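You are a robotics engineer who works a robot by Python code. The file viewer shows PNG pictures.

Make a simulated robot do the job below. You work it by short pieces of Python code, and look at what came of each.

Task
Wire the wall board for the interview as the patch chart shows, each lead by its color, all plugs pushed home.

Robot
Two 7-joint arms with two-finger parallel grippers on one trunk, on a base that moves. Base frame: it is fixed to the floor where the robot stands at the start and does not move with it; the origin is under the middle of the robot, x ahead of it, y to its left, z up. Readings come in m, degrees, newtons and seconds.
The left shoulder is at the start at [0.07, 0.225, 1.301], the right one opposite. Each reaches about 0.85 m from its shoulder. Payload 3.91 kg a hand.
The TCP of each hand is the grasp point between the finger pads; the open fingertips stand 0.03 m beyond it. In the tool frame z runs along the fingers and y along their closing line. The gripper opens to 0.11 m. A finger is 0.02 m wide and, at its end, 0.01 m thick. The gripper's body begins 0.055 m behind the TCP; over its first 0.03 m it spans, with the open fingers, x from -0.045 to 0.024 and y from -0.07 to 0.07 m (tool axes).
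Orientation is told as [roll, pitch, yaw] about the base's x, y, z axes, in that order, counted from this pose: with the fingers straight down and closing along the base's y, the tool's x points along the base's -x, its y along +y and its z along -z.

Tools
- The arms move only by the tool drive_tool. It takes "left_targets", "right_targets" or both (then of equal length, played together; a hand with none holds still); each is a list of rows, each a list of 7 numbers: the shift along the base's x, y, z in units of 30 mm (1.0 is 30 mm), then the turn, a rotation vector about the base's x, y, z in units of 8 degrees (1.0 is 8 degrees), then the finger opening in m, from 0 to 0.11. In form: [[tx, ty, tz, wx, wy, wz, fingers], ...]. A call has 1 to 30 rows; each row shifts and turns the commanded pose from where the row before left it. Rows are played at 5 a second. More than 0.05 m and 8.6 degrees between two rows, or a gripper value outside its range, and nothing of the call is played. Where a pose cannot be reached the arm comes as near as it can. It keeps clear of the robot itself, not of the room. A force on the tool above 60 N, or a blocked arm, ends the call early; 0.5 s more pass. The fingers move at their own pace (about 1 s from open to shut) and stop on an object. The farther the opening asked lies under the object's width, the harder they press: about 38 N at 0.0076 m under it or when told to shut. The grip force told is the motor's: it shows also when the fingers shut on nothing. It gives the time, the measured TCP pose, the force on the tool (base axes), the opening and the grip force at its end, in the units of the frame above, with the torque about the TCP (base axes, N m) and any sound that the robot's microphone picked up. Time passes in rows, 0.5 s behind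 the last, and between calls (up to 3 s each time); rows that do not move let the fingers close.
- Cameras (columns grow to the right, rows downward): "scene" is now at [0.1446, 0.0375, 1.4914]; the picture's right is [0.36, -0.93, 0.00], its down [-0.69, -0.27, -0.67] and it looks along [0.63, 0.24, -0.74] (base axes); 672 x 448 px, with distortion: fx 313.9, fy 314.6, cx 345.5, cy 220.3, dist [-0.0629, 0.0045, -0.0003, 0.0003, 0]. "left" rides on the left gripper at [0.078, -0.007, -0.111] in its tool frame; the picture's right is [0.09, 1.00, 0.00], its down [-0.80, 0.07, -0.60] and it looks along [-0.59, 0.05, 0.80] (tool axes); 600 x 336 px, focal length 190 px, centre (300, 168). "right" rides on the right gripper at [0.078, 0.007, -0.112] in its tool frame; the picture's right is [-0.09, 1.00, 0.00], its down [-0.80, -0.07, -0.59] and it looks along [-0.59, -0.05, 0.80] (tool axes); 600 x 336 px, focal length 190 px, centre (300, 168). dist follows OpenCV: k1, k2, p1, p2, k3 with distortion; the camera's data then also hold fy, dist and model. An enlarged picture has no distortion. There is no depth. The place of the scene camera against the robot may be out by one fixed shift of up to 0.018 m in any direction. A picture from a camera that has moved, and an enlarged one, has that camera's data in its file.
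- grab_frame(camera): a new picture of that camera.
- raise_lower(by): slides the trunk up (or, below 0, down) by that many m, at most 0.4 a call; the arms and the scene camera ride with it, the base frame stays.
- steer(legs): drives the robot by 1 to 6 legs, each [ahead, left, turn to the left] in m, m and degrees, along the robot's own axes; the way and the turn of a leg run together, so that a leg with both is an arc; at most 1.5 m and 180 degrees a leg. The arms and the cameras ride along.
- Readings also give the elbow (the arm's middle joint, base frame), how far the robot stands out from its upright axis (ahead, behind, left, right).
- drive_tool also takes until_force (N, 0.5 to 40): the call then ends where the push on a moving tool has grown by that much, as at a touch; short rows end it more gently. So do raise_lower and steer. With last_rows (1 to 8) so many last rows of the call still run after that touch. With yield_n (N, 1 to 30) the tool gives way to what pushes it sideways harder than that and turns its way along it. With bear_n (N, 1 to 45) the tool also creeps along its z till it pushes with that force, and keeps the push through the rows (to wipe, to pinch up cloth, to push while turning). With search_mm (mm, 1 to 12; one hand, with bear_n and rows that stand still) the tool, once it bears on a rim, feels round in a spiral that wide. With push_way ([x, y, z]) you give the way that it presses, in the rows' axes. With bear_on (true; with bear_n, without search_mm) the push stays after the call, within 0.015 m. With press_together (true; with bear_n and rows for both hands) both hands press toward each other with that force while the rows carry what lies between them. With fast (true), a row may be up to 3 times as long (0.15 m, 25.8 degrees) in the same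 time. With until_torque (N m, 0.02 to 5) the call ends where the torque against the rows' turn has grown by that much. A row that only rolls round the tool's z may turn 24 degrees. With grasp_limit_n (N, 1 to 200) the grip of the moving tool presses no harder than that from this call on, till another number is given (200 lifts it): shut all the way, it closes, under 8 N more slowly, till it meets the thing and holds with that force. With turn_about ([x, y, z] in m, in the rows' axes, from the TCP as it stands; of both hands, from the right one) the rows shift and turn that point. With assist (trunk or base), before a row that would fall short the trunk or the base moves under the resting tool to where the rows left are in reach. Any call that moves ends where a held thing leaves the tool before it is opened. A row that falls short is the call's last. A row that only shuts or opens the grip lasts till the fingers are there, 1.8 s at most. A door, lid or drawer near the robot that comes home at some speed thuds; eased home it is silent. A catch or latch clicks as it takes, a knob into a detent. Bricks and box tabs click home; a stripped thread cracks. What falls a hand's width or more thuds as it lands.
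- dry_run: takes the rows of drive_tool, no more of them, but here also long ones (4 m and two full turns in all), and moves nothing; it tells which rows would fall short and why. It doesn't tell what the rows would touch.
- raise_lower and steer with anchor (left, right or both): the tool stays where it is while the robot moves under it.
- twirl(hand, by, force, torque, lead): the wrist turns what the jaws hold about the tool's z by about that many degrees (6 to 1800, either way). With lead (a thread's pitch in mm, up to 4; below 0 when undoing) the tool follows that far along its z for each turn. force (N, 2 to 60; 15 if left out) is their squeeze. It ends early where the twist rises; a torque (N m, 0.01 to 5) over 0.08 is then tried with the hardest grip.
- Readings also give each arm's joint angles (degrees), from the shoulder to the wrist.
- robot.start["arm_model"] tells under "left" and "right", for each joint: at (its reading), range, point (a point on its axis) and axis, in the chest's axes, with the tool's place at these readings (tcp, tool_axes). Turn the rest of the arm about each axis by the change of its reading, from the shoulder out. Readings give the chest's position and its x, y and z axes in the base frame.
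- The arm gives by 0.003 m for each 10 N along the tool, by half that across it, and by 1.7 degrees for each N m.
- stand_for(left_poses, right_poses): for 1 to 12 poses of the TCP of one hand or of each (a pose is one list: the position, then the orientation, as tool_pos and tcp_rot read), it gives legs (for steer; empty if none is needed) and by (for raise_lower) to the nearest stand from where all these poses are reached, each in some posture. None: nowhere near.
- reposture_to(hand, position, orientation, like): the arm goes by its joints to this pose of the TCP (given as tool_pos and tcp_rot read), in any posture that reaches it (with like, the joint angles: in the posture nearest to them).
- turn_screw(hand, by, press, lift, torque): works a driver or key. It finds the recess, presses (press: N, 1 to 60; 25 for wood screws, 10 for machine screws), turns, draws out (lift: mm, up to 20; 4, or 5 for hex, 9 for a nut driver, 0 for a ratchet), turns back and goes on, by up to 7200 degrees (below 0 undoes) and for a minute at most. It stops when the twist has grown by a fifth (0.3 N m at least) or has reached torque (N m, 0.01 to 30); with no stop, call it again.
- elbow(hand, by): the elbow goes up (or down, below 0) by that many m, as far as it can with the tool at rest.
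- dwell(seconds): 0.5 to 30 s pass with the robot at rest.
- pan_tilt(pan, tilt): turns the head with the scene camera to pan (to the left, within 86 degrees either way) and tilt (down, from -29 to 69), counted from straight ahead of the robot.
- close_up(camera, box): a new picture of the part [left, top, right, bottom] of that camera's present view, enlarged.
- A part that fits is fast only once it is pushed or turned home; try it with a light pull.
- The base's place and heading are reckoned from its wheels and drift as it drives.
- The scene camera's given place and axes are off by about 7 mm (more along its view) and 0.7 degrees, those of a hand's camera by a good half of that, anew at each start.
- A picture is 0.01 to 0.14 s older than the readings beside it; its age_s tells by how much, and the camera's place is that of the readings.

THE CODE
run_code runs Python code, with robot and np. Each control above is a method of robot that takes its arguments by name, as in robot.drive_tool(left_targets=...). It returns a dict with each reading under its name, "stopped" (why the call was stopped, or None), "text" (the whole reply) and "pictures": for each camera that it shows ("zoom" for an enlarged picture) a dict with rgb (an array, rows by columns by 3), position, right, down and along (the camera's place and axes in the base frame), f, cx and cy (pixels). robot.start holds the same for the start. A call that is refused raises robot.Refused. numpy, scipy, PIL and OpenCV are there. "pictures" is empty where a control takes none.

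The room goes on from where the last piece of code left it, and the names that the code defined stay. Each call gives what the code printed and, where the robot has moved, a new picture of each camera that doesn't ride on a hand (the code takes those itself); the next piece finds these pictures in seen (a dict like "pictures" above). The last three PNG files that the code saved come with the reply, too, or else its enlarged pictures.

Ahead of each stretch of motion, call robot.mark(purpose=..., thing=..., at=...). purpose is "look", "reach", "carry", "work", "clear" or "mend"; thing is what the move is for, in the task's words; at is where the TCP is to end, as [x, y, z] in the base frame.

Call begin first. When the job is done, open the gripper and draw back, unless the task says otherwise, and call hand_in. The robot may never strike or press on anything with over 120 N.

Request:
begin()

```text
The code runs in /workdir/runs/start0.
time_s: 0.0
left_tool_pos: [0.3753, 0.481, 1.3171]
left_tcp_rot: [-0.1, 0.1, -0.1]
left_contact_force: [0.9, -0.3, -0.4]
left_moment: [0.03, -0.03, 0.03]
left_grip_width: 0.1098
left_gripper_force: 0.0
left_joint angles: [1.5, 146.5, -5.0, 92.5, -83.8, 56.3, 92.4]
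left_elbow: [0.0862, 0.3912, 1.5526]
right_tool_pos: [0.3742, 0.0262, 1.2593]
right_tcp_rot: [-0.1, 0.0, 0.0]
right_contact_force: [0.3, 0.2, -0.4]
right_moment: [-0.02, -0.02, 0.01]
right_grip_width: 0.1102
right_gripper_force: 0.1
right_joint angles: [149.5, 8.7, -111.1, 104.2, -62.6, 54.0, -172.1]
right_elbow: [0.2272, -0.2513, 1.555]
trunk travel left (down, up): [-0.796, 0.144]
robot x, y, heading: [-0.0011, -0.0029, 0.1]
stands out: [0.42, 0.265, 0.552, 0.314]
chest position: [0.004, 0.0022, 1.3011]
chest axes: [[1.0, 0.0, -0.003], [0.0, 1.0, -0.0018], [0.003, 0.0018, 1.0]]
head pan, tilt: [21.1, 47.7]
at 0 s; pictures: scene
```

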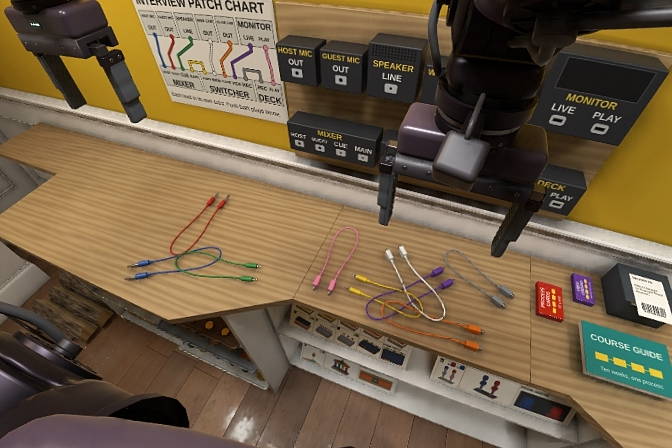

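```python
print(robot.start.keys())
import json
for k,v in robot.start.items():
    if k not in('pictures','text'): print(k,v)
p=robot.start['pictures']['scene']
print({k:v for k,v in p.items() if k!='rgb'})
r=robot.close_up(camera='scene',box=[130,0,300,125])
print(r['text'])
r2=robot.close_up(camera='scene',box=[270,20,440,175])
r3=robot.close_up(camera='scene',box=[500,30,670,230])
```

```text
dict_keys(['stopped', 'text', 'time_s', 'left_tool_pos', 'left_tcp_rot', 'left_contact_force', 'left_moment', 'left_grip_width', 'left_gripper_force', 'left_joint angles', 'left_elbow', 'right_tool_pos', 'right_tcp_rot', 'right_contact_force', 'right_moment', 'right_grip_width', 'right_gripper_force', 'right_joint angles', 'right_elbow', 'trunk travel left (down, up)', 'robot x, y, heading', 'stands out', 'chest position', 'chest axes', 'head pan, tilt', 'pictures', 'arm_model'])
stopped None
time_s 0.0
left_tool_pos [0.3753, 0.481, 1.3171]
left_tcp_rot [-0.1, 0.1, -0.1]
left_contact_force [0.9, -0.3, -0.4]
left_moment [0.03, -0.03, 0.03]
left_grip_width 0.1098
left_gripper_force 0.0
left_joint angles [1.5, 146.5, -5.0, 92.5, -83.8, 56.3, 92.4]
left_elbow [0.0862, 0.3912, 1.5526]
right_tool_pos [0.3742, 0.0262, 1.2593]
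right_tcp_rot [-0.1, 0.0, 0.0]
right_contact_force [0.3, 0.2, -0.4]
right_moment [-0.02, -0.02, 0.01]
right_grip_width 0.1102
right_gripper_force 0.1
right_joint angles [149.5, 8.7, -111.1, 104.2, -62.6, 54.0, -172.1]
right_elbow [0.2272, -0.2513, 1.555]
trunk travel left (down, up) [-0.796, 0.144]
robot x, y, heading [-0.0011, -0.0029, 0.1]
stands out [0.42, 0.265, 0.552, 0.314]
chest position [0.004, 0.0022, 1.3011]
chest axes [[1.0, 0.0, -0.003], [0.0, 1.0, -0.0018], [0.003, 0.0018, 1.0]]
head pan, tilt [21.1, 47.7]
arm_model {'left': {'at': [1.48, 146.53, -4.95, 92.46, -83.85, 56.28, 92.36], 'range': [[-66.0, 170.0], [-23.0, 147.0], [-147.0, 147.0], [2.0, 144.0], [-84.0, 84.0], [-115.0, 115.0], [-172.0, 172.0]], 'point': [[0.0661, 0.1527, 0.0007], [0.0661, 0.2227, 0.0008], [0.0639, 0.2721, 0.0759], [0.0788, 0.3891, 0.2509], [0.3634, 0.4139, 0.252], [0.3662, 0.4764, 0.2106], [0.3665, 0.4765, 0.1556]], 'axis': [[0.0, -1.0, -0.0018], [0.9996, 0.0, 0.0289], [0.0241, -0.5499, -0.8349], [-0.0705, 0.8321, -0.5501], [-0.0186, -0.5525, -0.8333], [-0.9991, 0.041, -0.0048], [-0.0049, -0.0025, 1.0]], 'slides': [False, False, False, False, False, False, False], 'tcp': [0.3671, 0.4769, 0.0206], 'tool_axes': [[-1.0, -0.0001, -0.0049], [-0.0001, 1.0, 0.0025], [0.0049, 0.0025, -1.0]]}, 'right': {'at': [149.49, 8.71, -111.14, 104.23, -62.63, 53.99, -172.14], 'range': [[-66.0, 170.0], [-23.0, 147.0], [-147.0, 147.0], [2.0, 144.0], [-84.0, 84.0], [-115.0, 115.0], [-172.0, 172.0]], 'point': [[0.0661, -0.1573, 0.0001], [0.0661, -0.2273, 0.0], [0.111, -0.2411, 0.0767], [0.2235, -0.2548, 0.2547], [0.3058, 0.0122, 0.195], [0.3662, 0.0206, 0.1512], [0.3665, 0.0208, 0.0962]], 'axis': [[0.0, -1.0, -0.0018], [0.8631, 0.0009, -0.5051], [0.4992, -0.1529, 0.8529], [-0.7774, 0.3556, 0.5188], [0.578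, 0.0784, 0.8123], [-0.137, 0.9906, 0.0018], [0.0054, 0.0026, -1.0]], 'slides': [False, False, False, False, False, False, False], 'tcp': [0.3672, 0.0211, -0.0388], 'tool_axes': [[-1.0, -0.0001, -0.0054], [-0.0002, 1.0, 0.0026], [0.0054, 0.0026, -1.0]]}}
{'position': array([0.1446, 0.0375, 1.4914]), 'right': array([ 3.599e-01, -9.330e-01,  6.000e-04]), 'down': array([-0.6921, -0.2674, -0.6705]), 'along': array([ 0.6257,  0.2409, -0.7419]), 'f': 313.9, 'cx': 345.5, 'cy': 220.3, 'fy': 314.6, 'dist': array([-0.0629,  0.0045, -0.0003,  0.0003,  0.    ]), 'model': 'radial', 'age_s': 0.014}
3.23 times; it has an f, cx and cy of its own
at 0 s; pictures: 002_zoom.png, 003_zoom.png, 004_zoom.png
```

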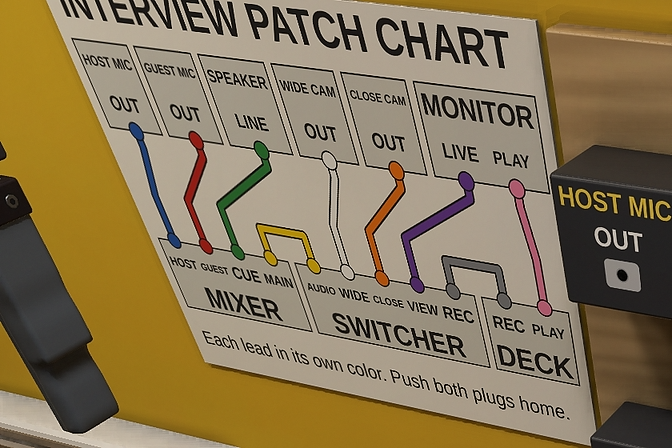

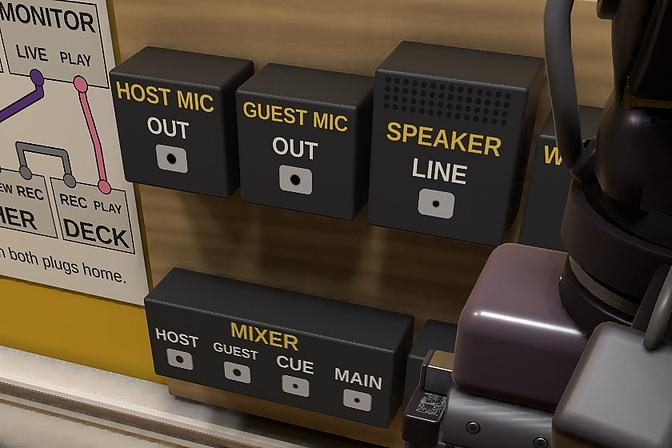

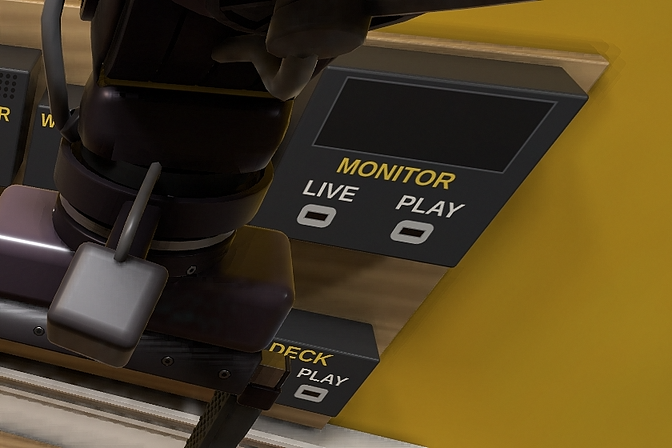

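```python
from PIL import Image
import cv2
def save(p,name,scale=1):
    im=Image.fromarray(p['rgb'])
    if scale!=1: im=im.resize((int(im.width*scale),int(im.height*scale)),Image.LANCZOS)
    im.save(name)
a=robot.close_up(camera='scene',box=[115,180,280,290])['pictures']['zoom']; save(a,'a.png',1.5)
b=robot.close_up(camera='scene',box=[300,215,525,365])['pictures']['zoom']; save(b,'b.png',1.5)
l=robot.grab_frame(camera='left')['pictures']['left']
r=robot.grab_frame(camera='right')['pictures']['right']
Image.fromarray(np.vstack([l['rgb'],r['rgb']])).resize((1200,1344),Image.LANCZOS).save('c.png')
for p in (a,b,l,r): print({k:v for k,v in p.items() if k!='rgb'})
```

```text
{'position': array([0.1446, 0.0375, 1.4914]), 'right': array([ 3.599e-01, -9.330e-01,  6.000e-04]), 'down': array([-0.6921, -0.2674, -0.6705]), 'along': array([ 0.6257,  0.2409, -0.7419]), 'f': 1211.0, 'cx': 925.3, 'cy': 164.6, 'age_s': 0.014}
{'position': array([0.1446, 0.0375, 1.4914]), 'right': array([ 3.599e-01, -9.330e-01,  6.000e-04]), 'down': array([-0.6921, -0.2674, -0.6705]), 'along': array([ 0.6257,  0.2409, -0.7419]), 'f': 907.2, 'cx': 134.1, 'cy': 15.3, 'age_s': 0.014}
{'position': array([0.2958, 0.4756, 1.4284]), 'right': array([-0.0886,  0.9961, -0.0018]), 'down': array([0.8017, 0.0724, 0.5933]), 'along': array([ 0.591 ,  0.0511, -0.805 ]), 'f': 189.5, 'cx': 300.0, 'cy': 168.0, 'age_s': 0.045}
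{'position': array([0.2966, 0.0334, 1.3718]), 'right': array([ 0.088 ,  0.9961, -0.0013]), 'down': array([ 0.8021, -0.0701,  0.593 ]), 'along': array([ 0.5906, -0.0532, -0.8052]), 'f': 189.5, 'cx': 300.0, 'cy': 168.0, 'age_s': 0.018}
at 0 s; pictures: a.png, b.png, c.png
```

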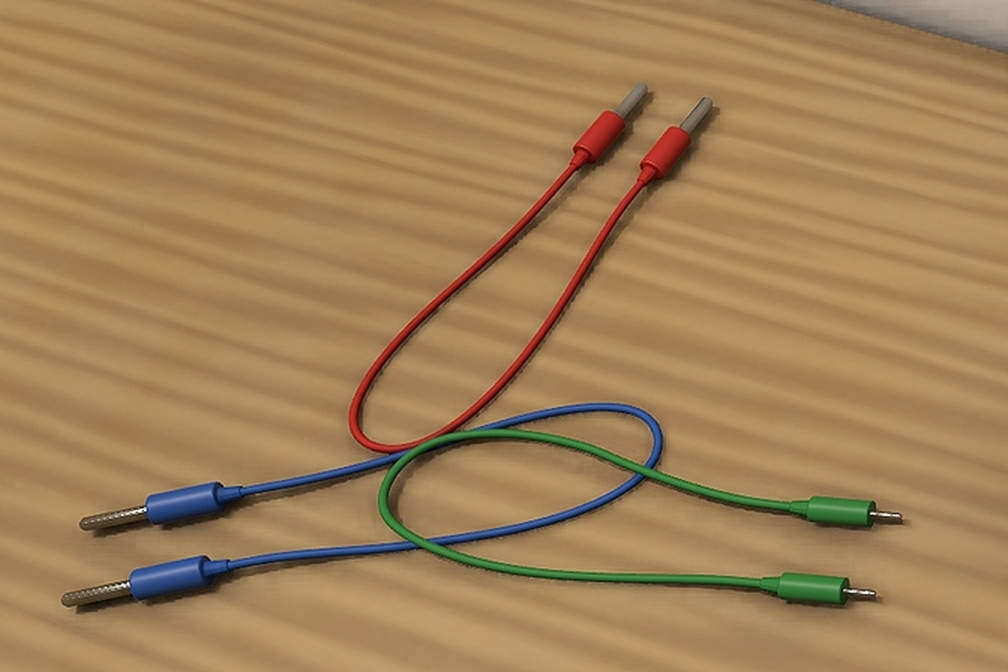

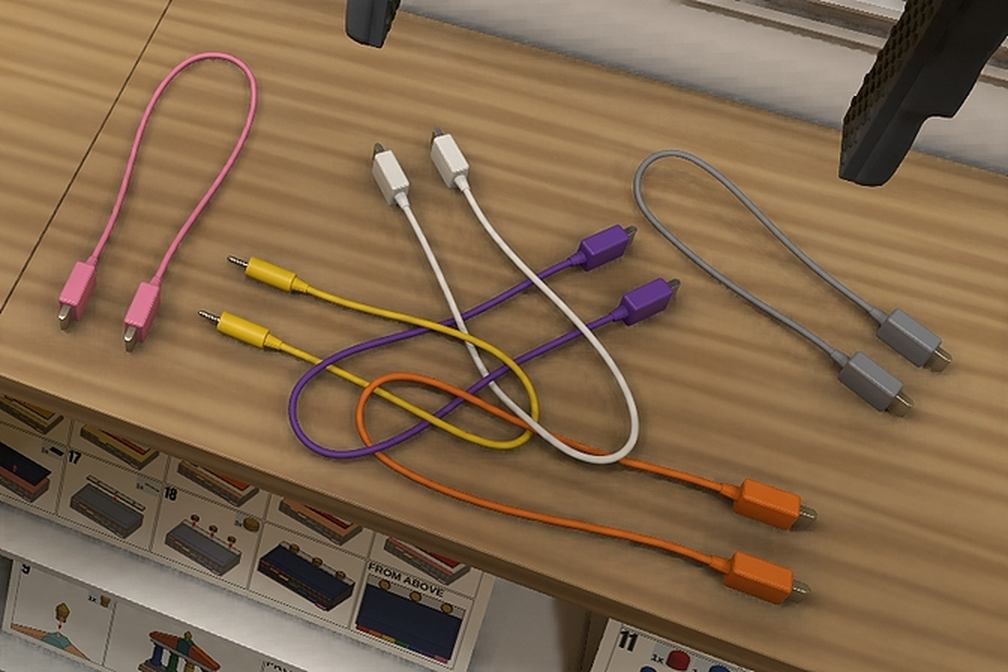

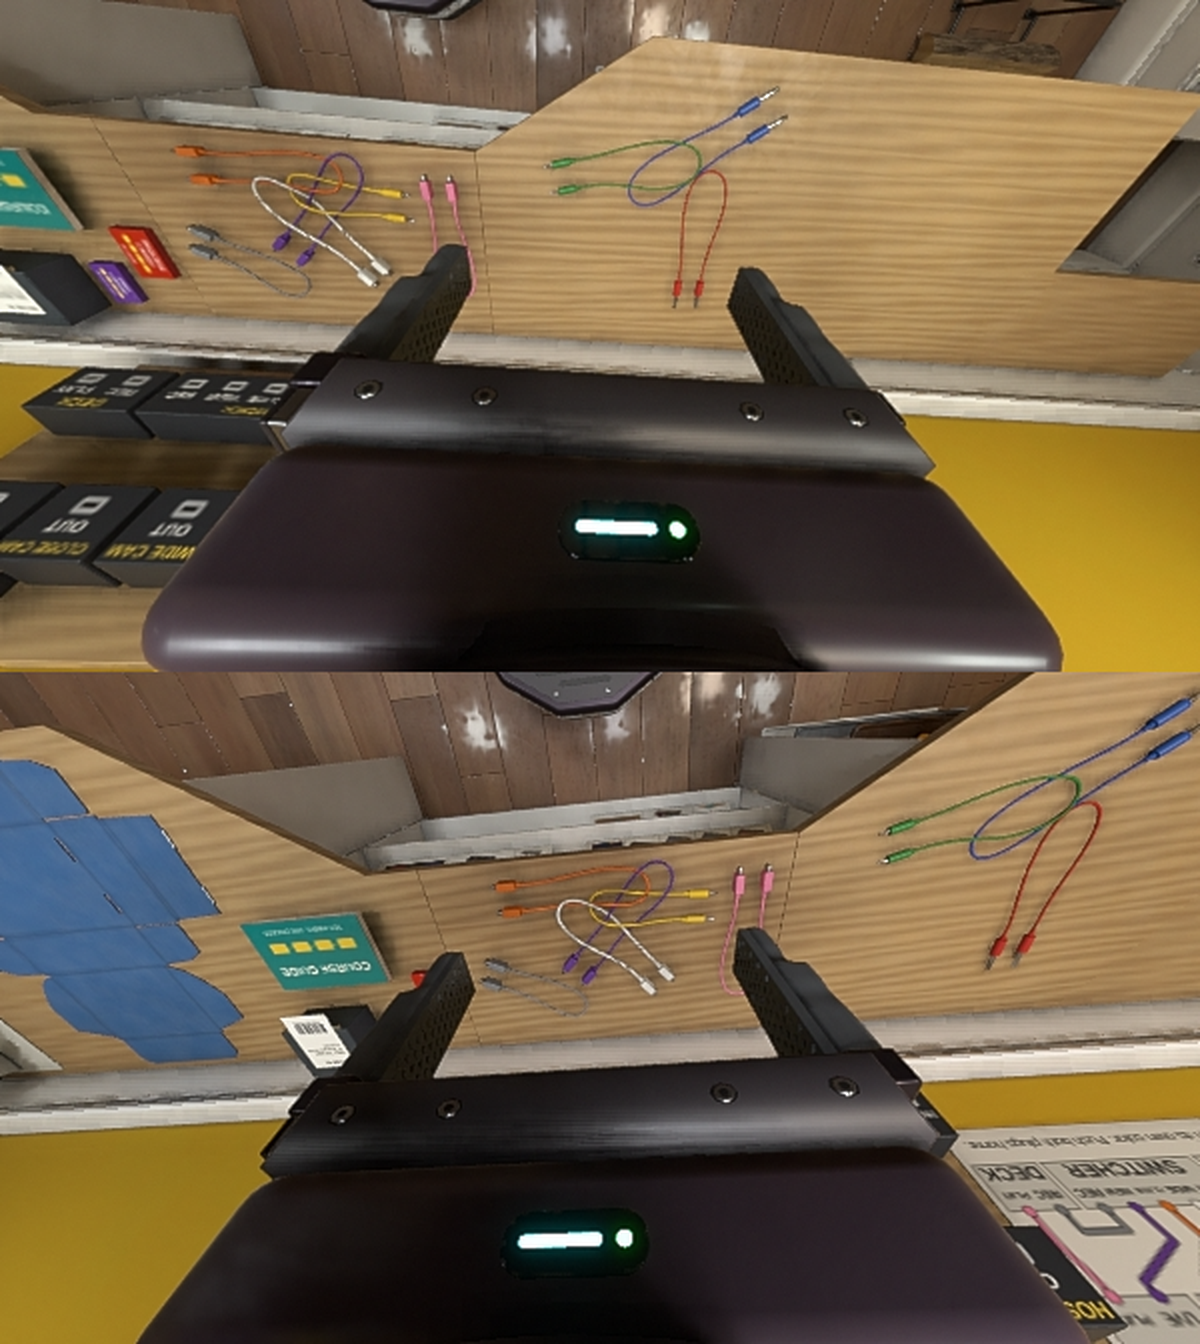

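```python
from scipy.spatial.transform import Rotation as Rot
def ray(p,u,v):
    if 'dist' in p and p['dist'] is not None:
        K=np.array([[p['f'],0,p['cx']],[0,p.get('fy',p['f']),p['cy']],[0,0,1]])
        x,y=cv2.undistortPoints(np.array([[[u,v]]],float),K,np.array(p['dist']))[0,0]
    else:
        x=(u-p['cx'])/p['f']; y=(v-p['cy'])/p.get('fy',p['f'])
    d=p['right']*x+p['down']*y+p['along']
    return np.array(p['position'],float), d/np.linalg.norm(d)
def proj(p,X):
    d=np.array(X,float)-p['position']
    x=d@p['right']/(d@p['along']); y=d@p['down']/(d@p['along'])
    if 'dist' in p and p['dist'] is not None:
        k1,k2,p1,p2,k3=p['dist']; r2=x*x+y*y; s=1+k1*r2+k2*r2*r2+k3*r2**3
        x,y=x*s+2*p1*x*y+p2*(r2+2*x*x), y*s+p1*(r2+2*y*y)+2*p2*x*y
    return np.array([p['cx']+p['f']*x,p['cy']+p.get('fy',p['f'])*y])
def tri(rays):
    A=np.zeros((3,3));b=np.zeros(3)
    for o,d in rays:
        M=np.eye(3)-np.outer(d,d);A+=M;b+=M@o
    X=np.linalg.solve(A,b)
    return X,[float(np.linalg.norm(np.cross(X-o,d))) for o,d in rays]
def onplane(p,u,v,ax,val):
    o,d=ray(p,u,v); return o+d*(val-o[ax])/d[ax]
def zoom(cam,box): return robot.close_up(camera=cam,box=[int(round(x)) for x in box])['pictures']['zoom']
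np.set_printoptions(precision=4,suppress=True,linewidth=160)
S0=robot.start['pictures']['scene']; L0=l; R0=r
zl=zoom('left',[260,30,410,160]); zr=zoom('right',[430,5,600,160]); zr2=zoom('right',[230,80,400,180])
save(zl,'a.png',1.5);save(zr,'b.png',1.5);save(zr2,'c.png',1.5)
for p in (zl,zr,zr2): print(p['rgb'].shape,p['f'],p['cx'],p['cy'])
```

```text
(336, 600, 3) 489.8 209.5 356.7
(336, 600, 3) 410.8 -50.3 353.3
(336, 600, 3) 636.7 249.6 295.7
at 0 s; pictures: a.png, b.png, c.png
```

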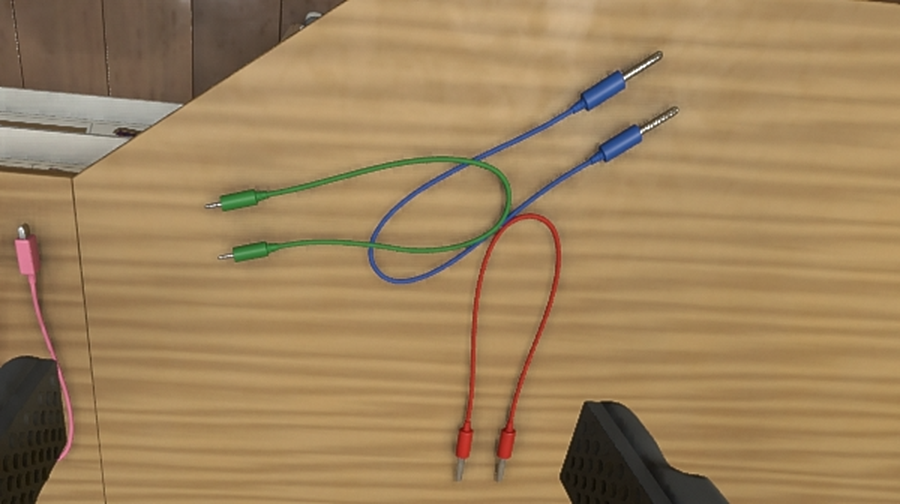

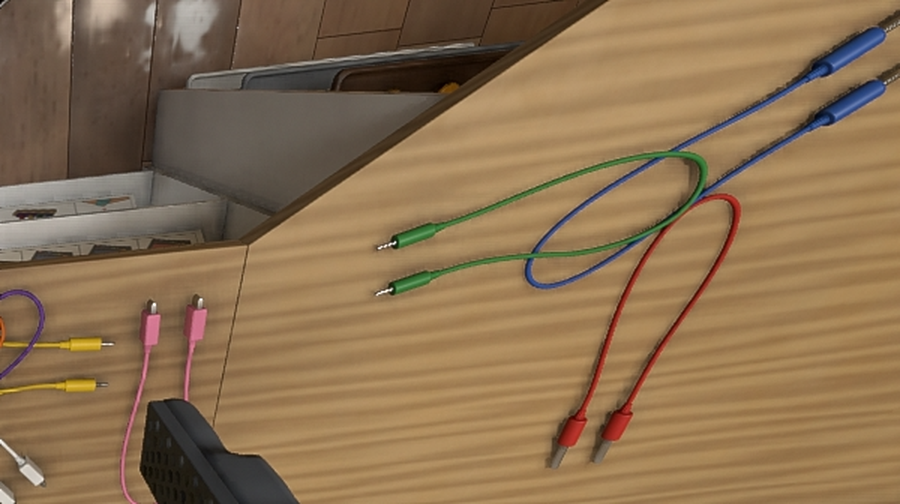

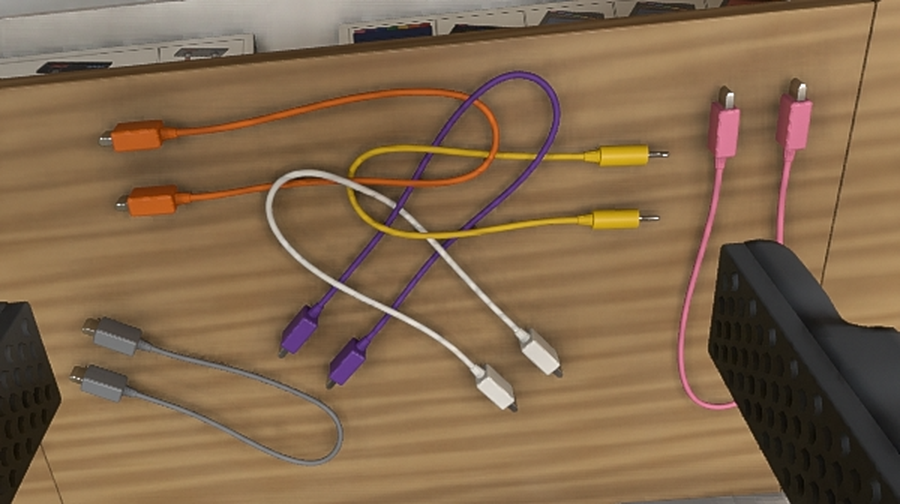

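```python
def R_(p,u,v,s=1.5): return ray(p,(u+0.5)/s-0.5,(v+0.5)/s-0.5)
pts={'g1':[(a,901,518),(zl,219,257),(zr,375,294)],'g2':[(a,876,594),(zl,206,206),(zr,377,248)],
'r1':[(a,645,86),(zl,500,479),(zr,596,461)],'r2':[(a,710,99),(zl,458,479),(zr,553,466)],
'b1':[(a,82,524),(zl,678,110)],'b2':[(a,63,600),(zl,661,55)],
'y1':[(b,229,259),(zr2,658,217),(zr,108,384)],'y2':[(b,199,313),(zr2,668,154),(zr,114,343)],
'p1':[(b,64,326),(zr2,797,81),(zl,23,226)]}
for k,v in pts.items():
    print(k,*tri([R_(*x) for x in v]))
zl2=zoom('left',[0,165,150,300]); save(zl2,'a.png',2)
print(zl2['f'],zl2['cx'],zl2['cy'])
zr3=zoom('right',[450,215,600,336]); save(zr3,'b.png',2)
```

```text
g1 [0.4831 0.4089 0.8106] [0.008823023554045507, 0.008212236221419856, 0.004610424371200147]
g2 [0.4449 0.3982 0.8107] [0.009038124244670927, 0.008292271563018198, 0.004094105715672132]
r1 [0.6726 0.6869 0.8149] [0.011165205760495706, 0.01050283909702864, 0.006223406454623003]
r2 [0.6751 0.6456 0.8161] [0.0108754017907461, 0.009992230979709874, 0.005583615649824941]
b1 [0.3476 0.7413 0.8126] [0.007946035902548748, 0.007946035902548656]
b2 [0.3155 0.7162 0.8141] [0.0074211277476002886, 0.0074211277476004065]
y1 [0.5268 0.1719 0.8575] [0.00510684794787091, 0.002380536056996758, 0.002726530297121386]
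y2 [0.4936 0.1763 0.8499] [0.004536536651605468, 0.0023386183249183463, 0.0022000004695759334]
p1 [0.4713 0.2535 0.8121] [0.007845969585251683, 0.004435472765849046, 0.006857338653009778]
471.7 746.7 7.5
at 0 s; pictures: a.png, b.png
```

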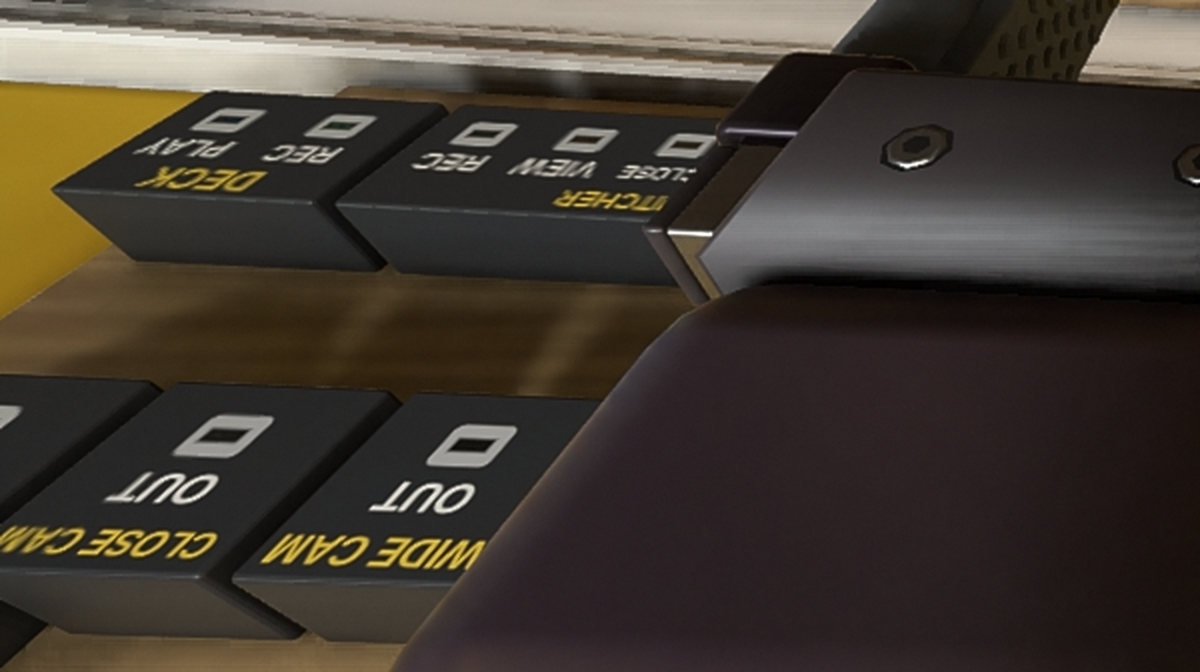

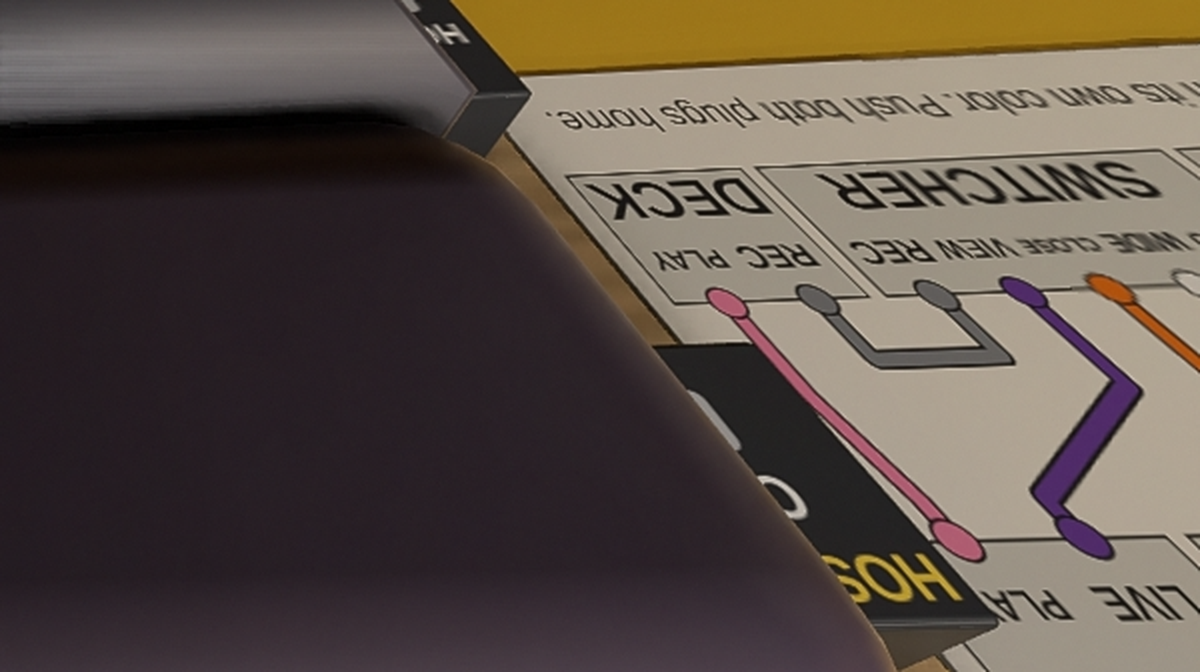

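```python
def zs(cam,u,v,w=None):
    if cam=='scene': w=w or 112; h=w*2/3
    else: w=w or 100; h=w*0.56
    return zoom(cam,[u-w/2,v-h/2,u+w/2,v+h/2])
def tile(ps,name,cols=2,scale=1):
    ims=[p['rgb'] if isinstance(p,dict) else p for p in ps]
    H=max(i.shape[0] for i in ims);W=max(i.shape[1] for i in ims)
    rows=(len(ims)+cols-1)//cols
    T=np.zeros((H*rows,W*cols,3),np.uint8)
    for k,i in enumerate(ims): T[(k//cols)*H:(k//cols)*H+i.shape[0],(k%cols)*W:(k%cols)*W+i.shape[1]]=i
    im=Image.fromarray(T)
    if scale!=1: im=im.resize((int(im.width*scale),int(im.height*scale)),Image.LANCZOS)
    im.save(name)
tile([zs('scene',335,282,66),zs('scene',415,265,84),zs('scene',500,297,54),zs('scene',475,337,54)],'a.png')
save(zs('scene',405,300,96),'b.png',2)
tile([zs('right',376,108,50),zs('right',310,152,80),zs('right',256,115,50),zs('right',305,115,80)],'c.png',scale=1.2)
```

```text
at 0 s; pictures: a.png, b.png, c.png
```

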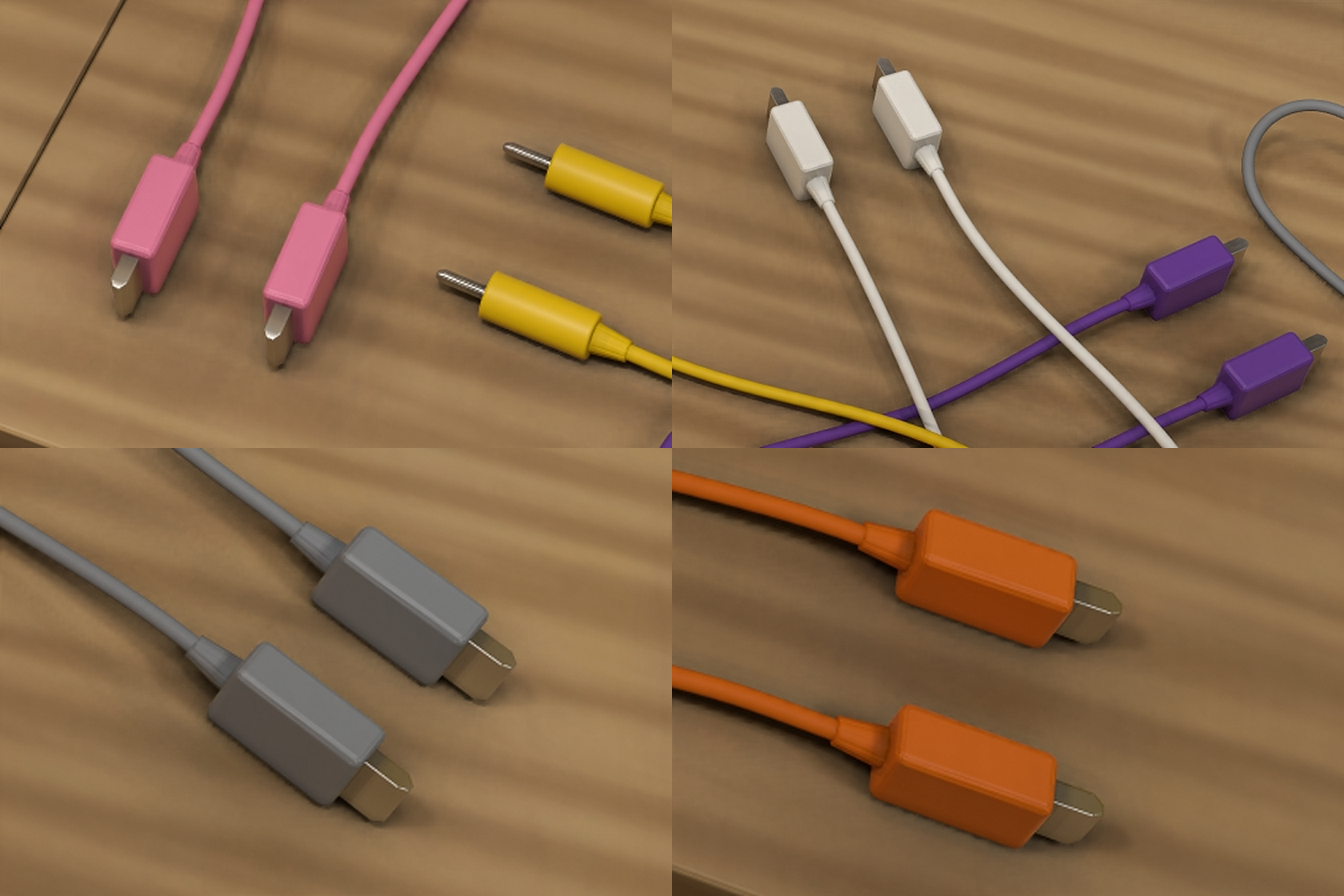

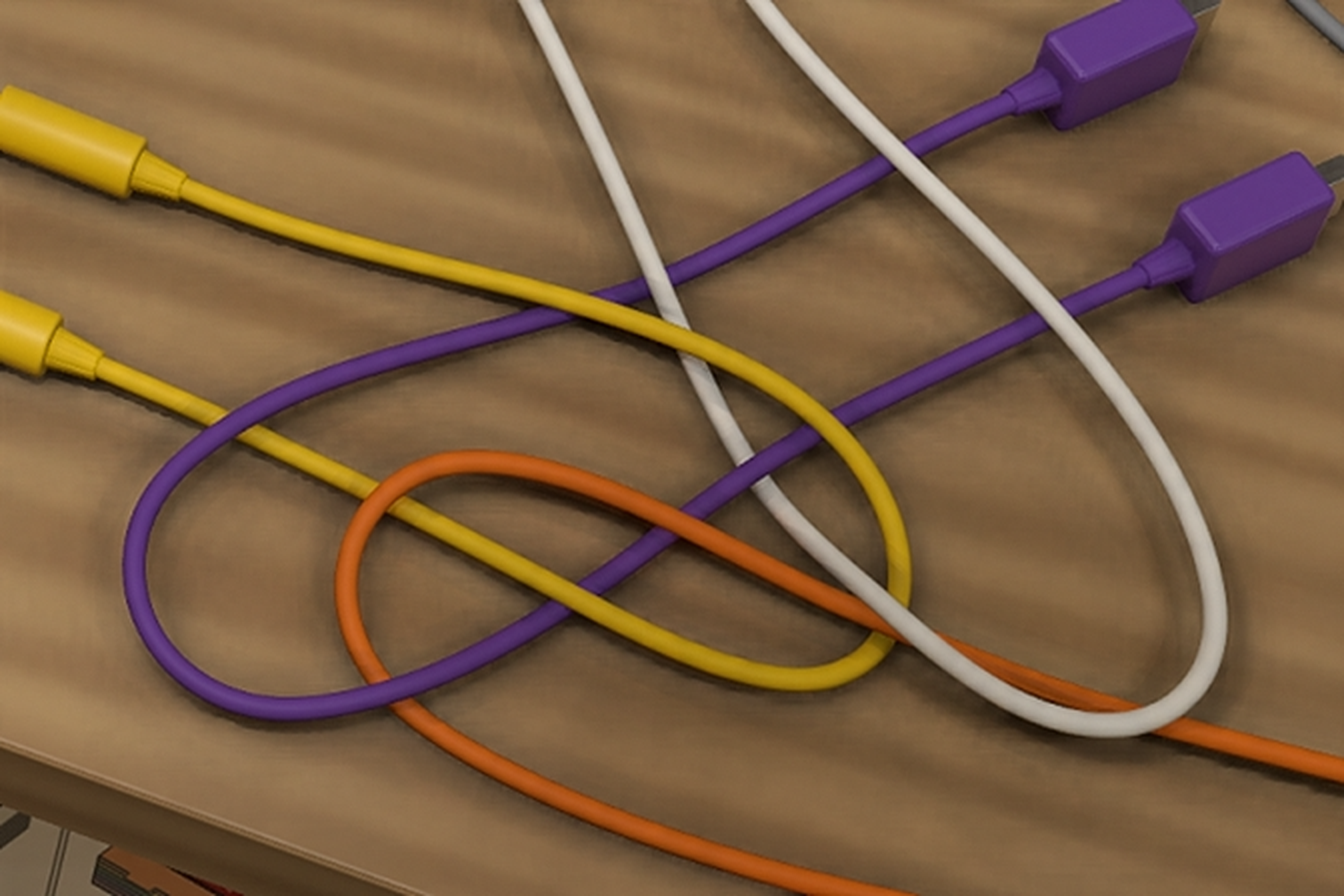

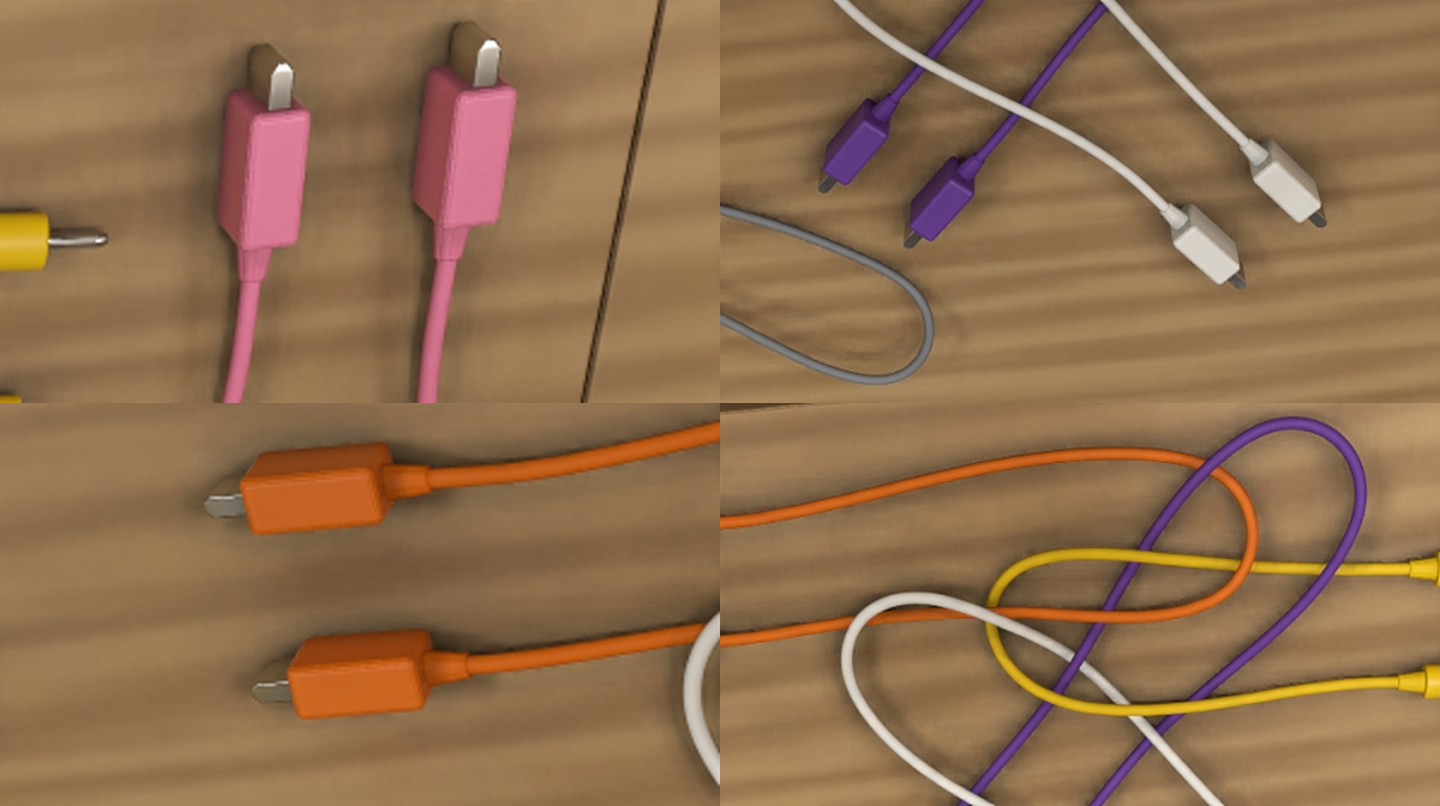

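```python
Zs=[zs('scene',195,215,110),zs('scene',195,265,150),zs('scene',545,195,60),zs('scene',555,300,110)]
for i,z in enumerate(Zs): print(z['f'],z['cx'],z['cy'])
tile(Zs,'a.png')
Zl=[zs('left',345,125,90),zs('left',335,75,130),zs('left',60,130,100),zs('left',160,105,150)]
tile(Zl,'b.png')
Zr=[zs('right',510,125,90),zs('right',500,70,130),zs('right',170,160,130),zs('right',310,130,150)]
tile(Zr,'c.png')
```

```text
1825.4 1230.8 255.3
1325.4 992.1 27.5
3230.6 -1776.3 492.2
1717.8 -859.8 -232.2
at 0 s; pictures: a.png, b.png, c.png
```

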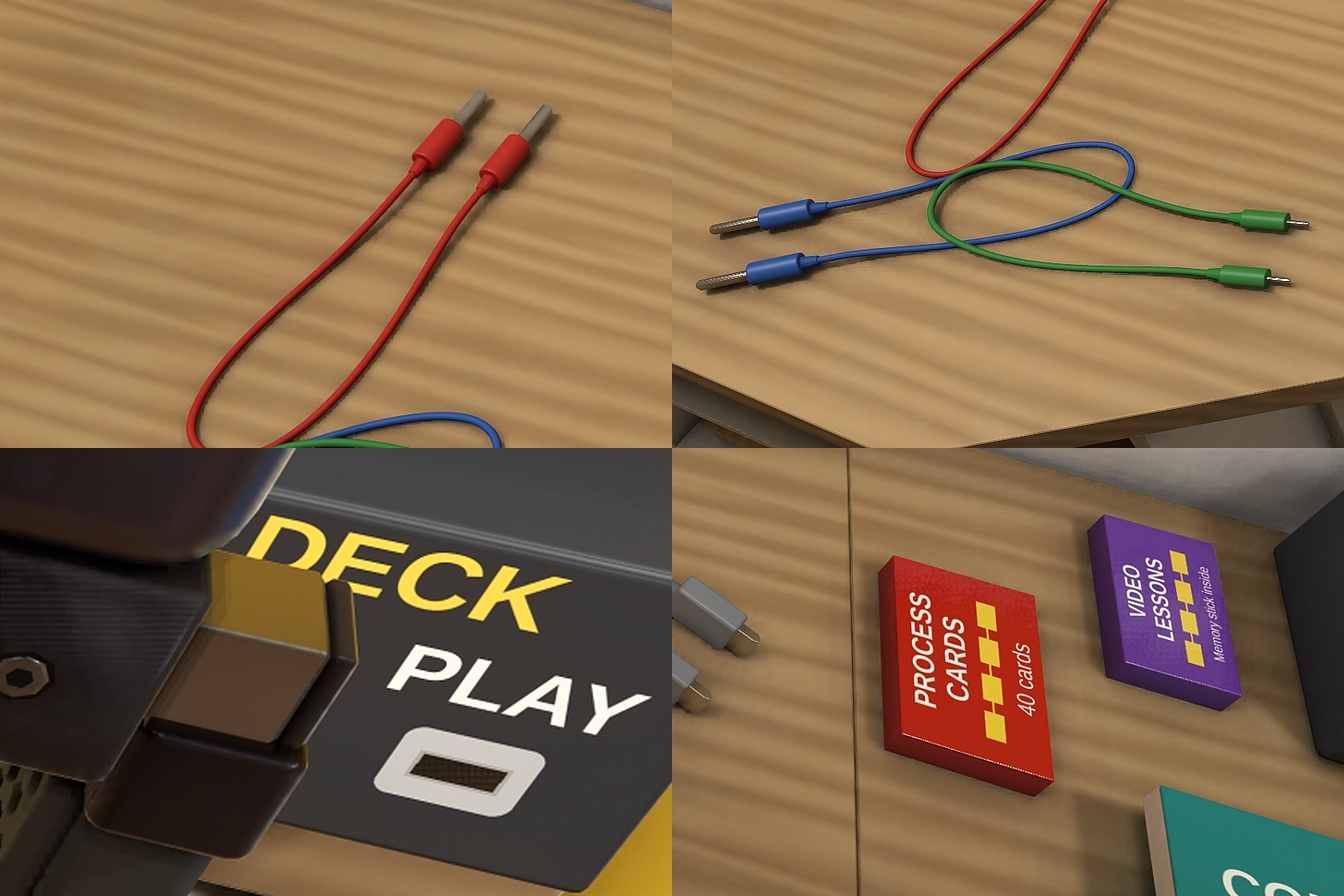

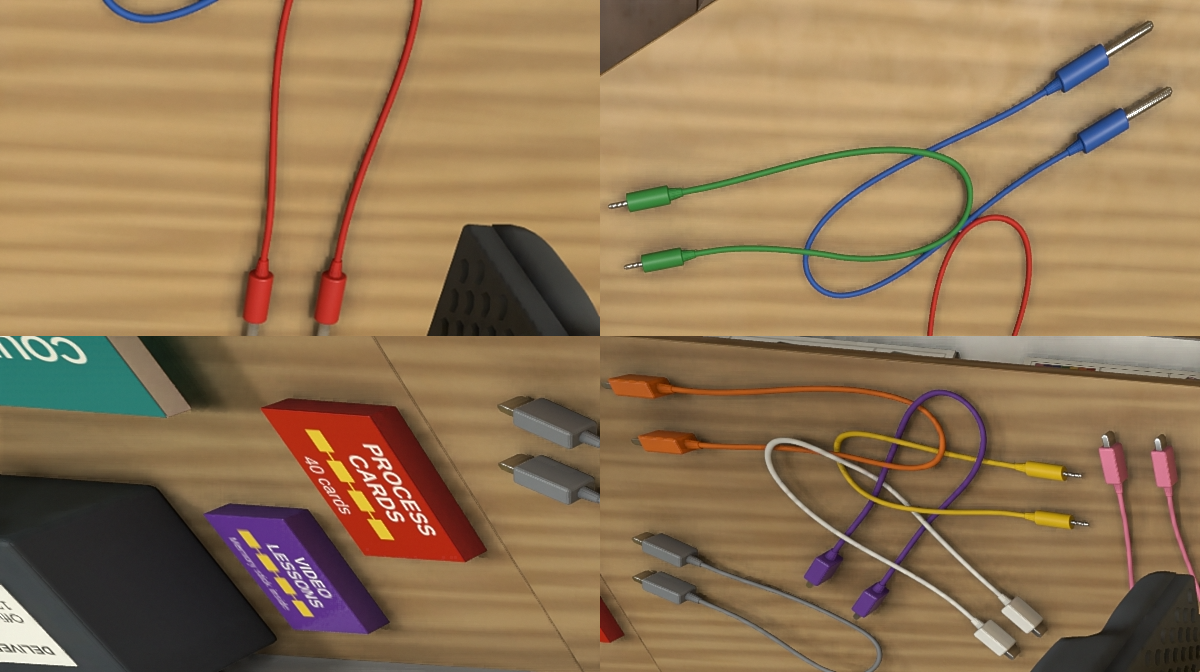

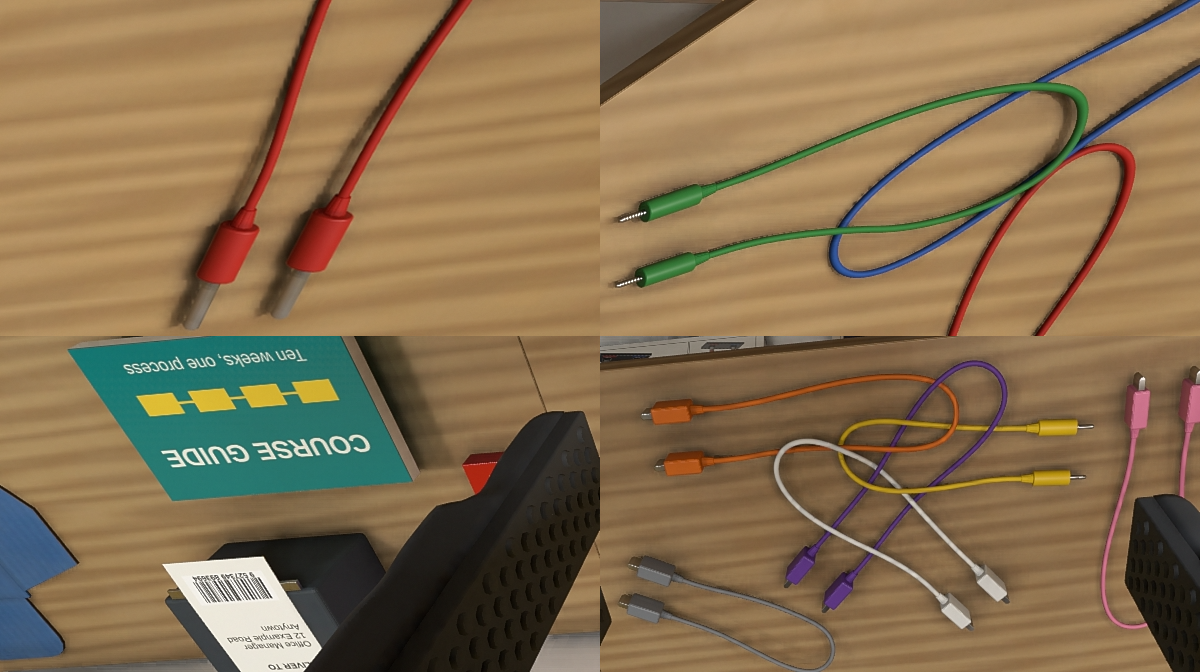

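```python
from scipy.optimize import least_squares
OBS=[]  # (cam, pos, R(cols right,down,along), x,y, pid, sigma)
def norm_xy(p,u,v):
    if p.get('dist') is not None:
        K=np.array([[p['f'],0,p['cx']],[0,p.get('fy',p['f']),p['cy']],[0,0,1]])
        return cv2.undistortPoints(np.array([[[u,v]]],float),K,np.array(p['dist']))[0,0]
    return np.array([(u-p['cx'])/p['f'],(v-p['cy'])/p.get('fy',p['f'])])
def camR(p):
    M=np.array([p['right'],p['down'],p['along']],float).T
    U,_,Vt=np.linalg.svd(M); return U@Vt
def obs(cam,p,pid,u,v,s=1,sig=2.0):
    u=(u+.5)/s-.5; v=(v+.5)/s-.5
    OBS.append((cam,np.array(p['position'],float),camR(p),norm_xy(p,u,v),pid,sig/p['f']))
S,L,R='scene','left','right'
for pid,lst in {
 'g1':[(S,Zs[1],1309-672,225),(L,Zl[1],624-600,267),(R,Zr[1],614-600,287)],
 'g2':[(S,Zs[1],1290-672,282),(L,Zl[1],609-600,207),(R,Zr[1],617-600,220)],
 'r1':[(S,Zs[0],484,92),(R,Zr[0],279,315)],'r2':[(S,Zs[0],549,106),(R,Zr[0],191,326)],
 'r1c':[(S,Zs[0],413,174),(L,Zl[0],337,259),(R,Zr[0],344,195)],'r2c':[(S,Zs[0],481,191),(L,Zl[0],264,259),(R,Zr[0],250,207)],
 'b1':[(S,Zs[1],711-672,231),(L,Zl[1],1171-600,90)],'b2':[(S,Zs[1],697-672,288),(L,Zl[1],1152-600,24)],
 'y1':[(L,Zl[3],1089-600,523-336),(R,Zr[3],1086-600,477-336)],'y2':[(L,Zl[3],1082-600,476-336),(R,Zr[3],1094-600,426-336)],
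 'card1':[(S,Zs[3],893-672,556-448),(L,Zl[2],466,561-336)],'card2':[(S,Zs[3],1054-672,781-448),(L,Zl[2],262,407-336)],
 'vid1':[(S,Zs[3],1104-672,516-448),(L,Zl[2],368,633-336)],'vid2':[(S,Zs[3],1242-672,694-448),(L,Zl[2],205,515-336)],
 'book':[(S,Zs[3],1161-672,786-448),(L,Zl[2],167,416-336),(R,Zr[2],412,481-336)],
 'deck_play':[(S,Zs[2],460,773-448)],
 }.items():
    for c,p,u,v in lst: obs(c,p,pid,u,v)
obs(S,b,'y1',229,259,1.5);obs(S,b,'y2',199,313,1.5)
obs(L,zl2,'deck_play',228,120,2,1.0)
def bundle(OBS,extra=None,verbose=True):
    cnt={}
    for o in OBS: cnt[o[4]]=cnt.get(o[4],0)+1
    ids=[k for k in cnt if cnt[k]>1]; O=[o for o in OBS if o[4] in ids]
    X0=[]
    for k in ids:
        X0.append(tri([(o[1],(lambda d:d/np.linalg.norm(d))(o[2]@np.r_[o[3],1])) for o in O if o[4]==k])[0])
    ci={'scene':0,'left':1,'right':2}
    def res(x):
        C=x[:18].reshape(3,6);X=x[18:].reshape(-1,3);r=[]
        Rs=[Rot.from_rotvec(c[3:]).as_matrix() for c in C]
        for cam,pos,Rm,xy,pid,sg in O:
            i=ci[cam]; d=Rs[i].T@(Rm.T@(X[ids.index(pid)]-pos)-C[i,:3])
            r+=list((d[:2]/d[2]-xy)/sg)
        r+=list(C[0,:3]/0.009)+list(C[0,3:]/0.008)+list(C[1:,:3].ravel()/0.003)+list(C[1:,3:].ravel()/0.005)
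        if extra: r+=list(extra(dict(zip(ids,X)),C))
        return np.array(r)
    s=least_squares(res,np.r_[np.zeros(18),np.ravel(X0)],x_scale=0.001,loss='soft_l1',f_scale=2)
    C=s.x[:18].reshape(3,6);P=dict(zip(ids,s.x[18:].reshape(-1,3)))
    if verbose: print('rms',np.sqrt(np.mean(s.fun**2)));print(C)
    return C,P,s
def ex(P,C):
    z=[P[k][2] for k in('g1','g2','y1','y2')]; z2=[P[k][2] for k in('r1c','r2c')]
    return list((np.array(z)-np.mean(z))/0.001)+[(np.mean(z2)-np.mean(z)-0.001)/0.002]
CAL,P,s=bundle(OBS,ex)
for k,v in P.items():print(k,v)
def cor(p,cam):
    c=CAL[{'scene':0,'left':1,'right':2}[cam]]; Rm=camR(p); R2=Rm@Rot.from_rotvec(c[3:]).as_matrix()
    q=dict(p); q['position']=np.array(p['position'])+Rm@c[:3]; q['right'],q['down'],q['along']=R2.T; return q
s0=cor(S0,'scene'); xb=P['deck_play'][0]
for n,(u,v) in dict(hostmic=(298,73),guestmic=(341,80),spk=(390,88),host=(299,144),guest=(319,149),cue=(340,153),main=(362,157),live=(557,120),play=(600,128),dplay=(556,204)).items():
    print(n,onplane(s0,u,v,0,xb))
```

```text
rms 0.33550560543897406
[[-0.0065  0.0042 -0.0051  0.0002 -0.0033 -0.0049]
 [-0.0008  0.0028 -0.0009 -0.0034  0.0017  0.0009]
 [ 0.0003 -0.0021  0.0015  0.0042 -0.0059 -0.0034]]
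g1 [0.4831 0.4111 0.8037]
g2 [0.444  0.4004 0.8036]
r1 [0.672  0.6891 0.8114]
r2 [0.6754 0.6492 0.8112]
r1c [0.6094 0.6897 0.8062]
r2c [0.6127 0.6496 0.8055]
b1 [0.3443 0.7497 0.8048]
b2 [0.3117 0.7257 0.8039]
y1 [0.5472 0.1845 0.8039]
y2 [0.5073 0.1872 0.8039]
card1 [ 0.6924 -0.2652  0.8155]
card2 [ 0.602  -0.3238  0.8152]
vid1 [ 0.7514 -0.3564  0.8151]
vid2 [ 0.6743 -0.4018  0.8151]
book [ 0.6018 -0.3527  0.8348]
deck_play [ 0.7268 -0.2086  1.0358]
hostmic [0.7268 0.3814 1.2135]
guestmic [0.7268 0.2825 1.2138]
spk [0.7268 0.1789 1.2149]
host [0.7268 0.4003 1.0296]
guest [0.7268 0.3439 1.0286]
cue [0.7268 0.2869 1.0315]
main [0.7268 0.2296 1.035 ]
live [ 0.7268 -0.1273  1.2155]
play [ 0.7268 -0.1978  1.2176]
dplay [ 0.7268 -0.207   1.0365]
at 0 s; pictures: none, as the robot has not moved
```

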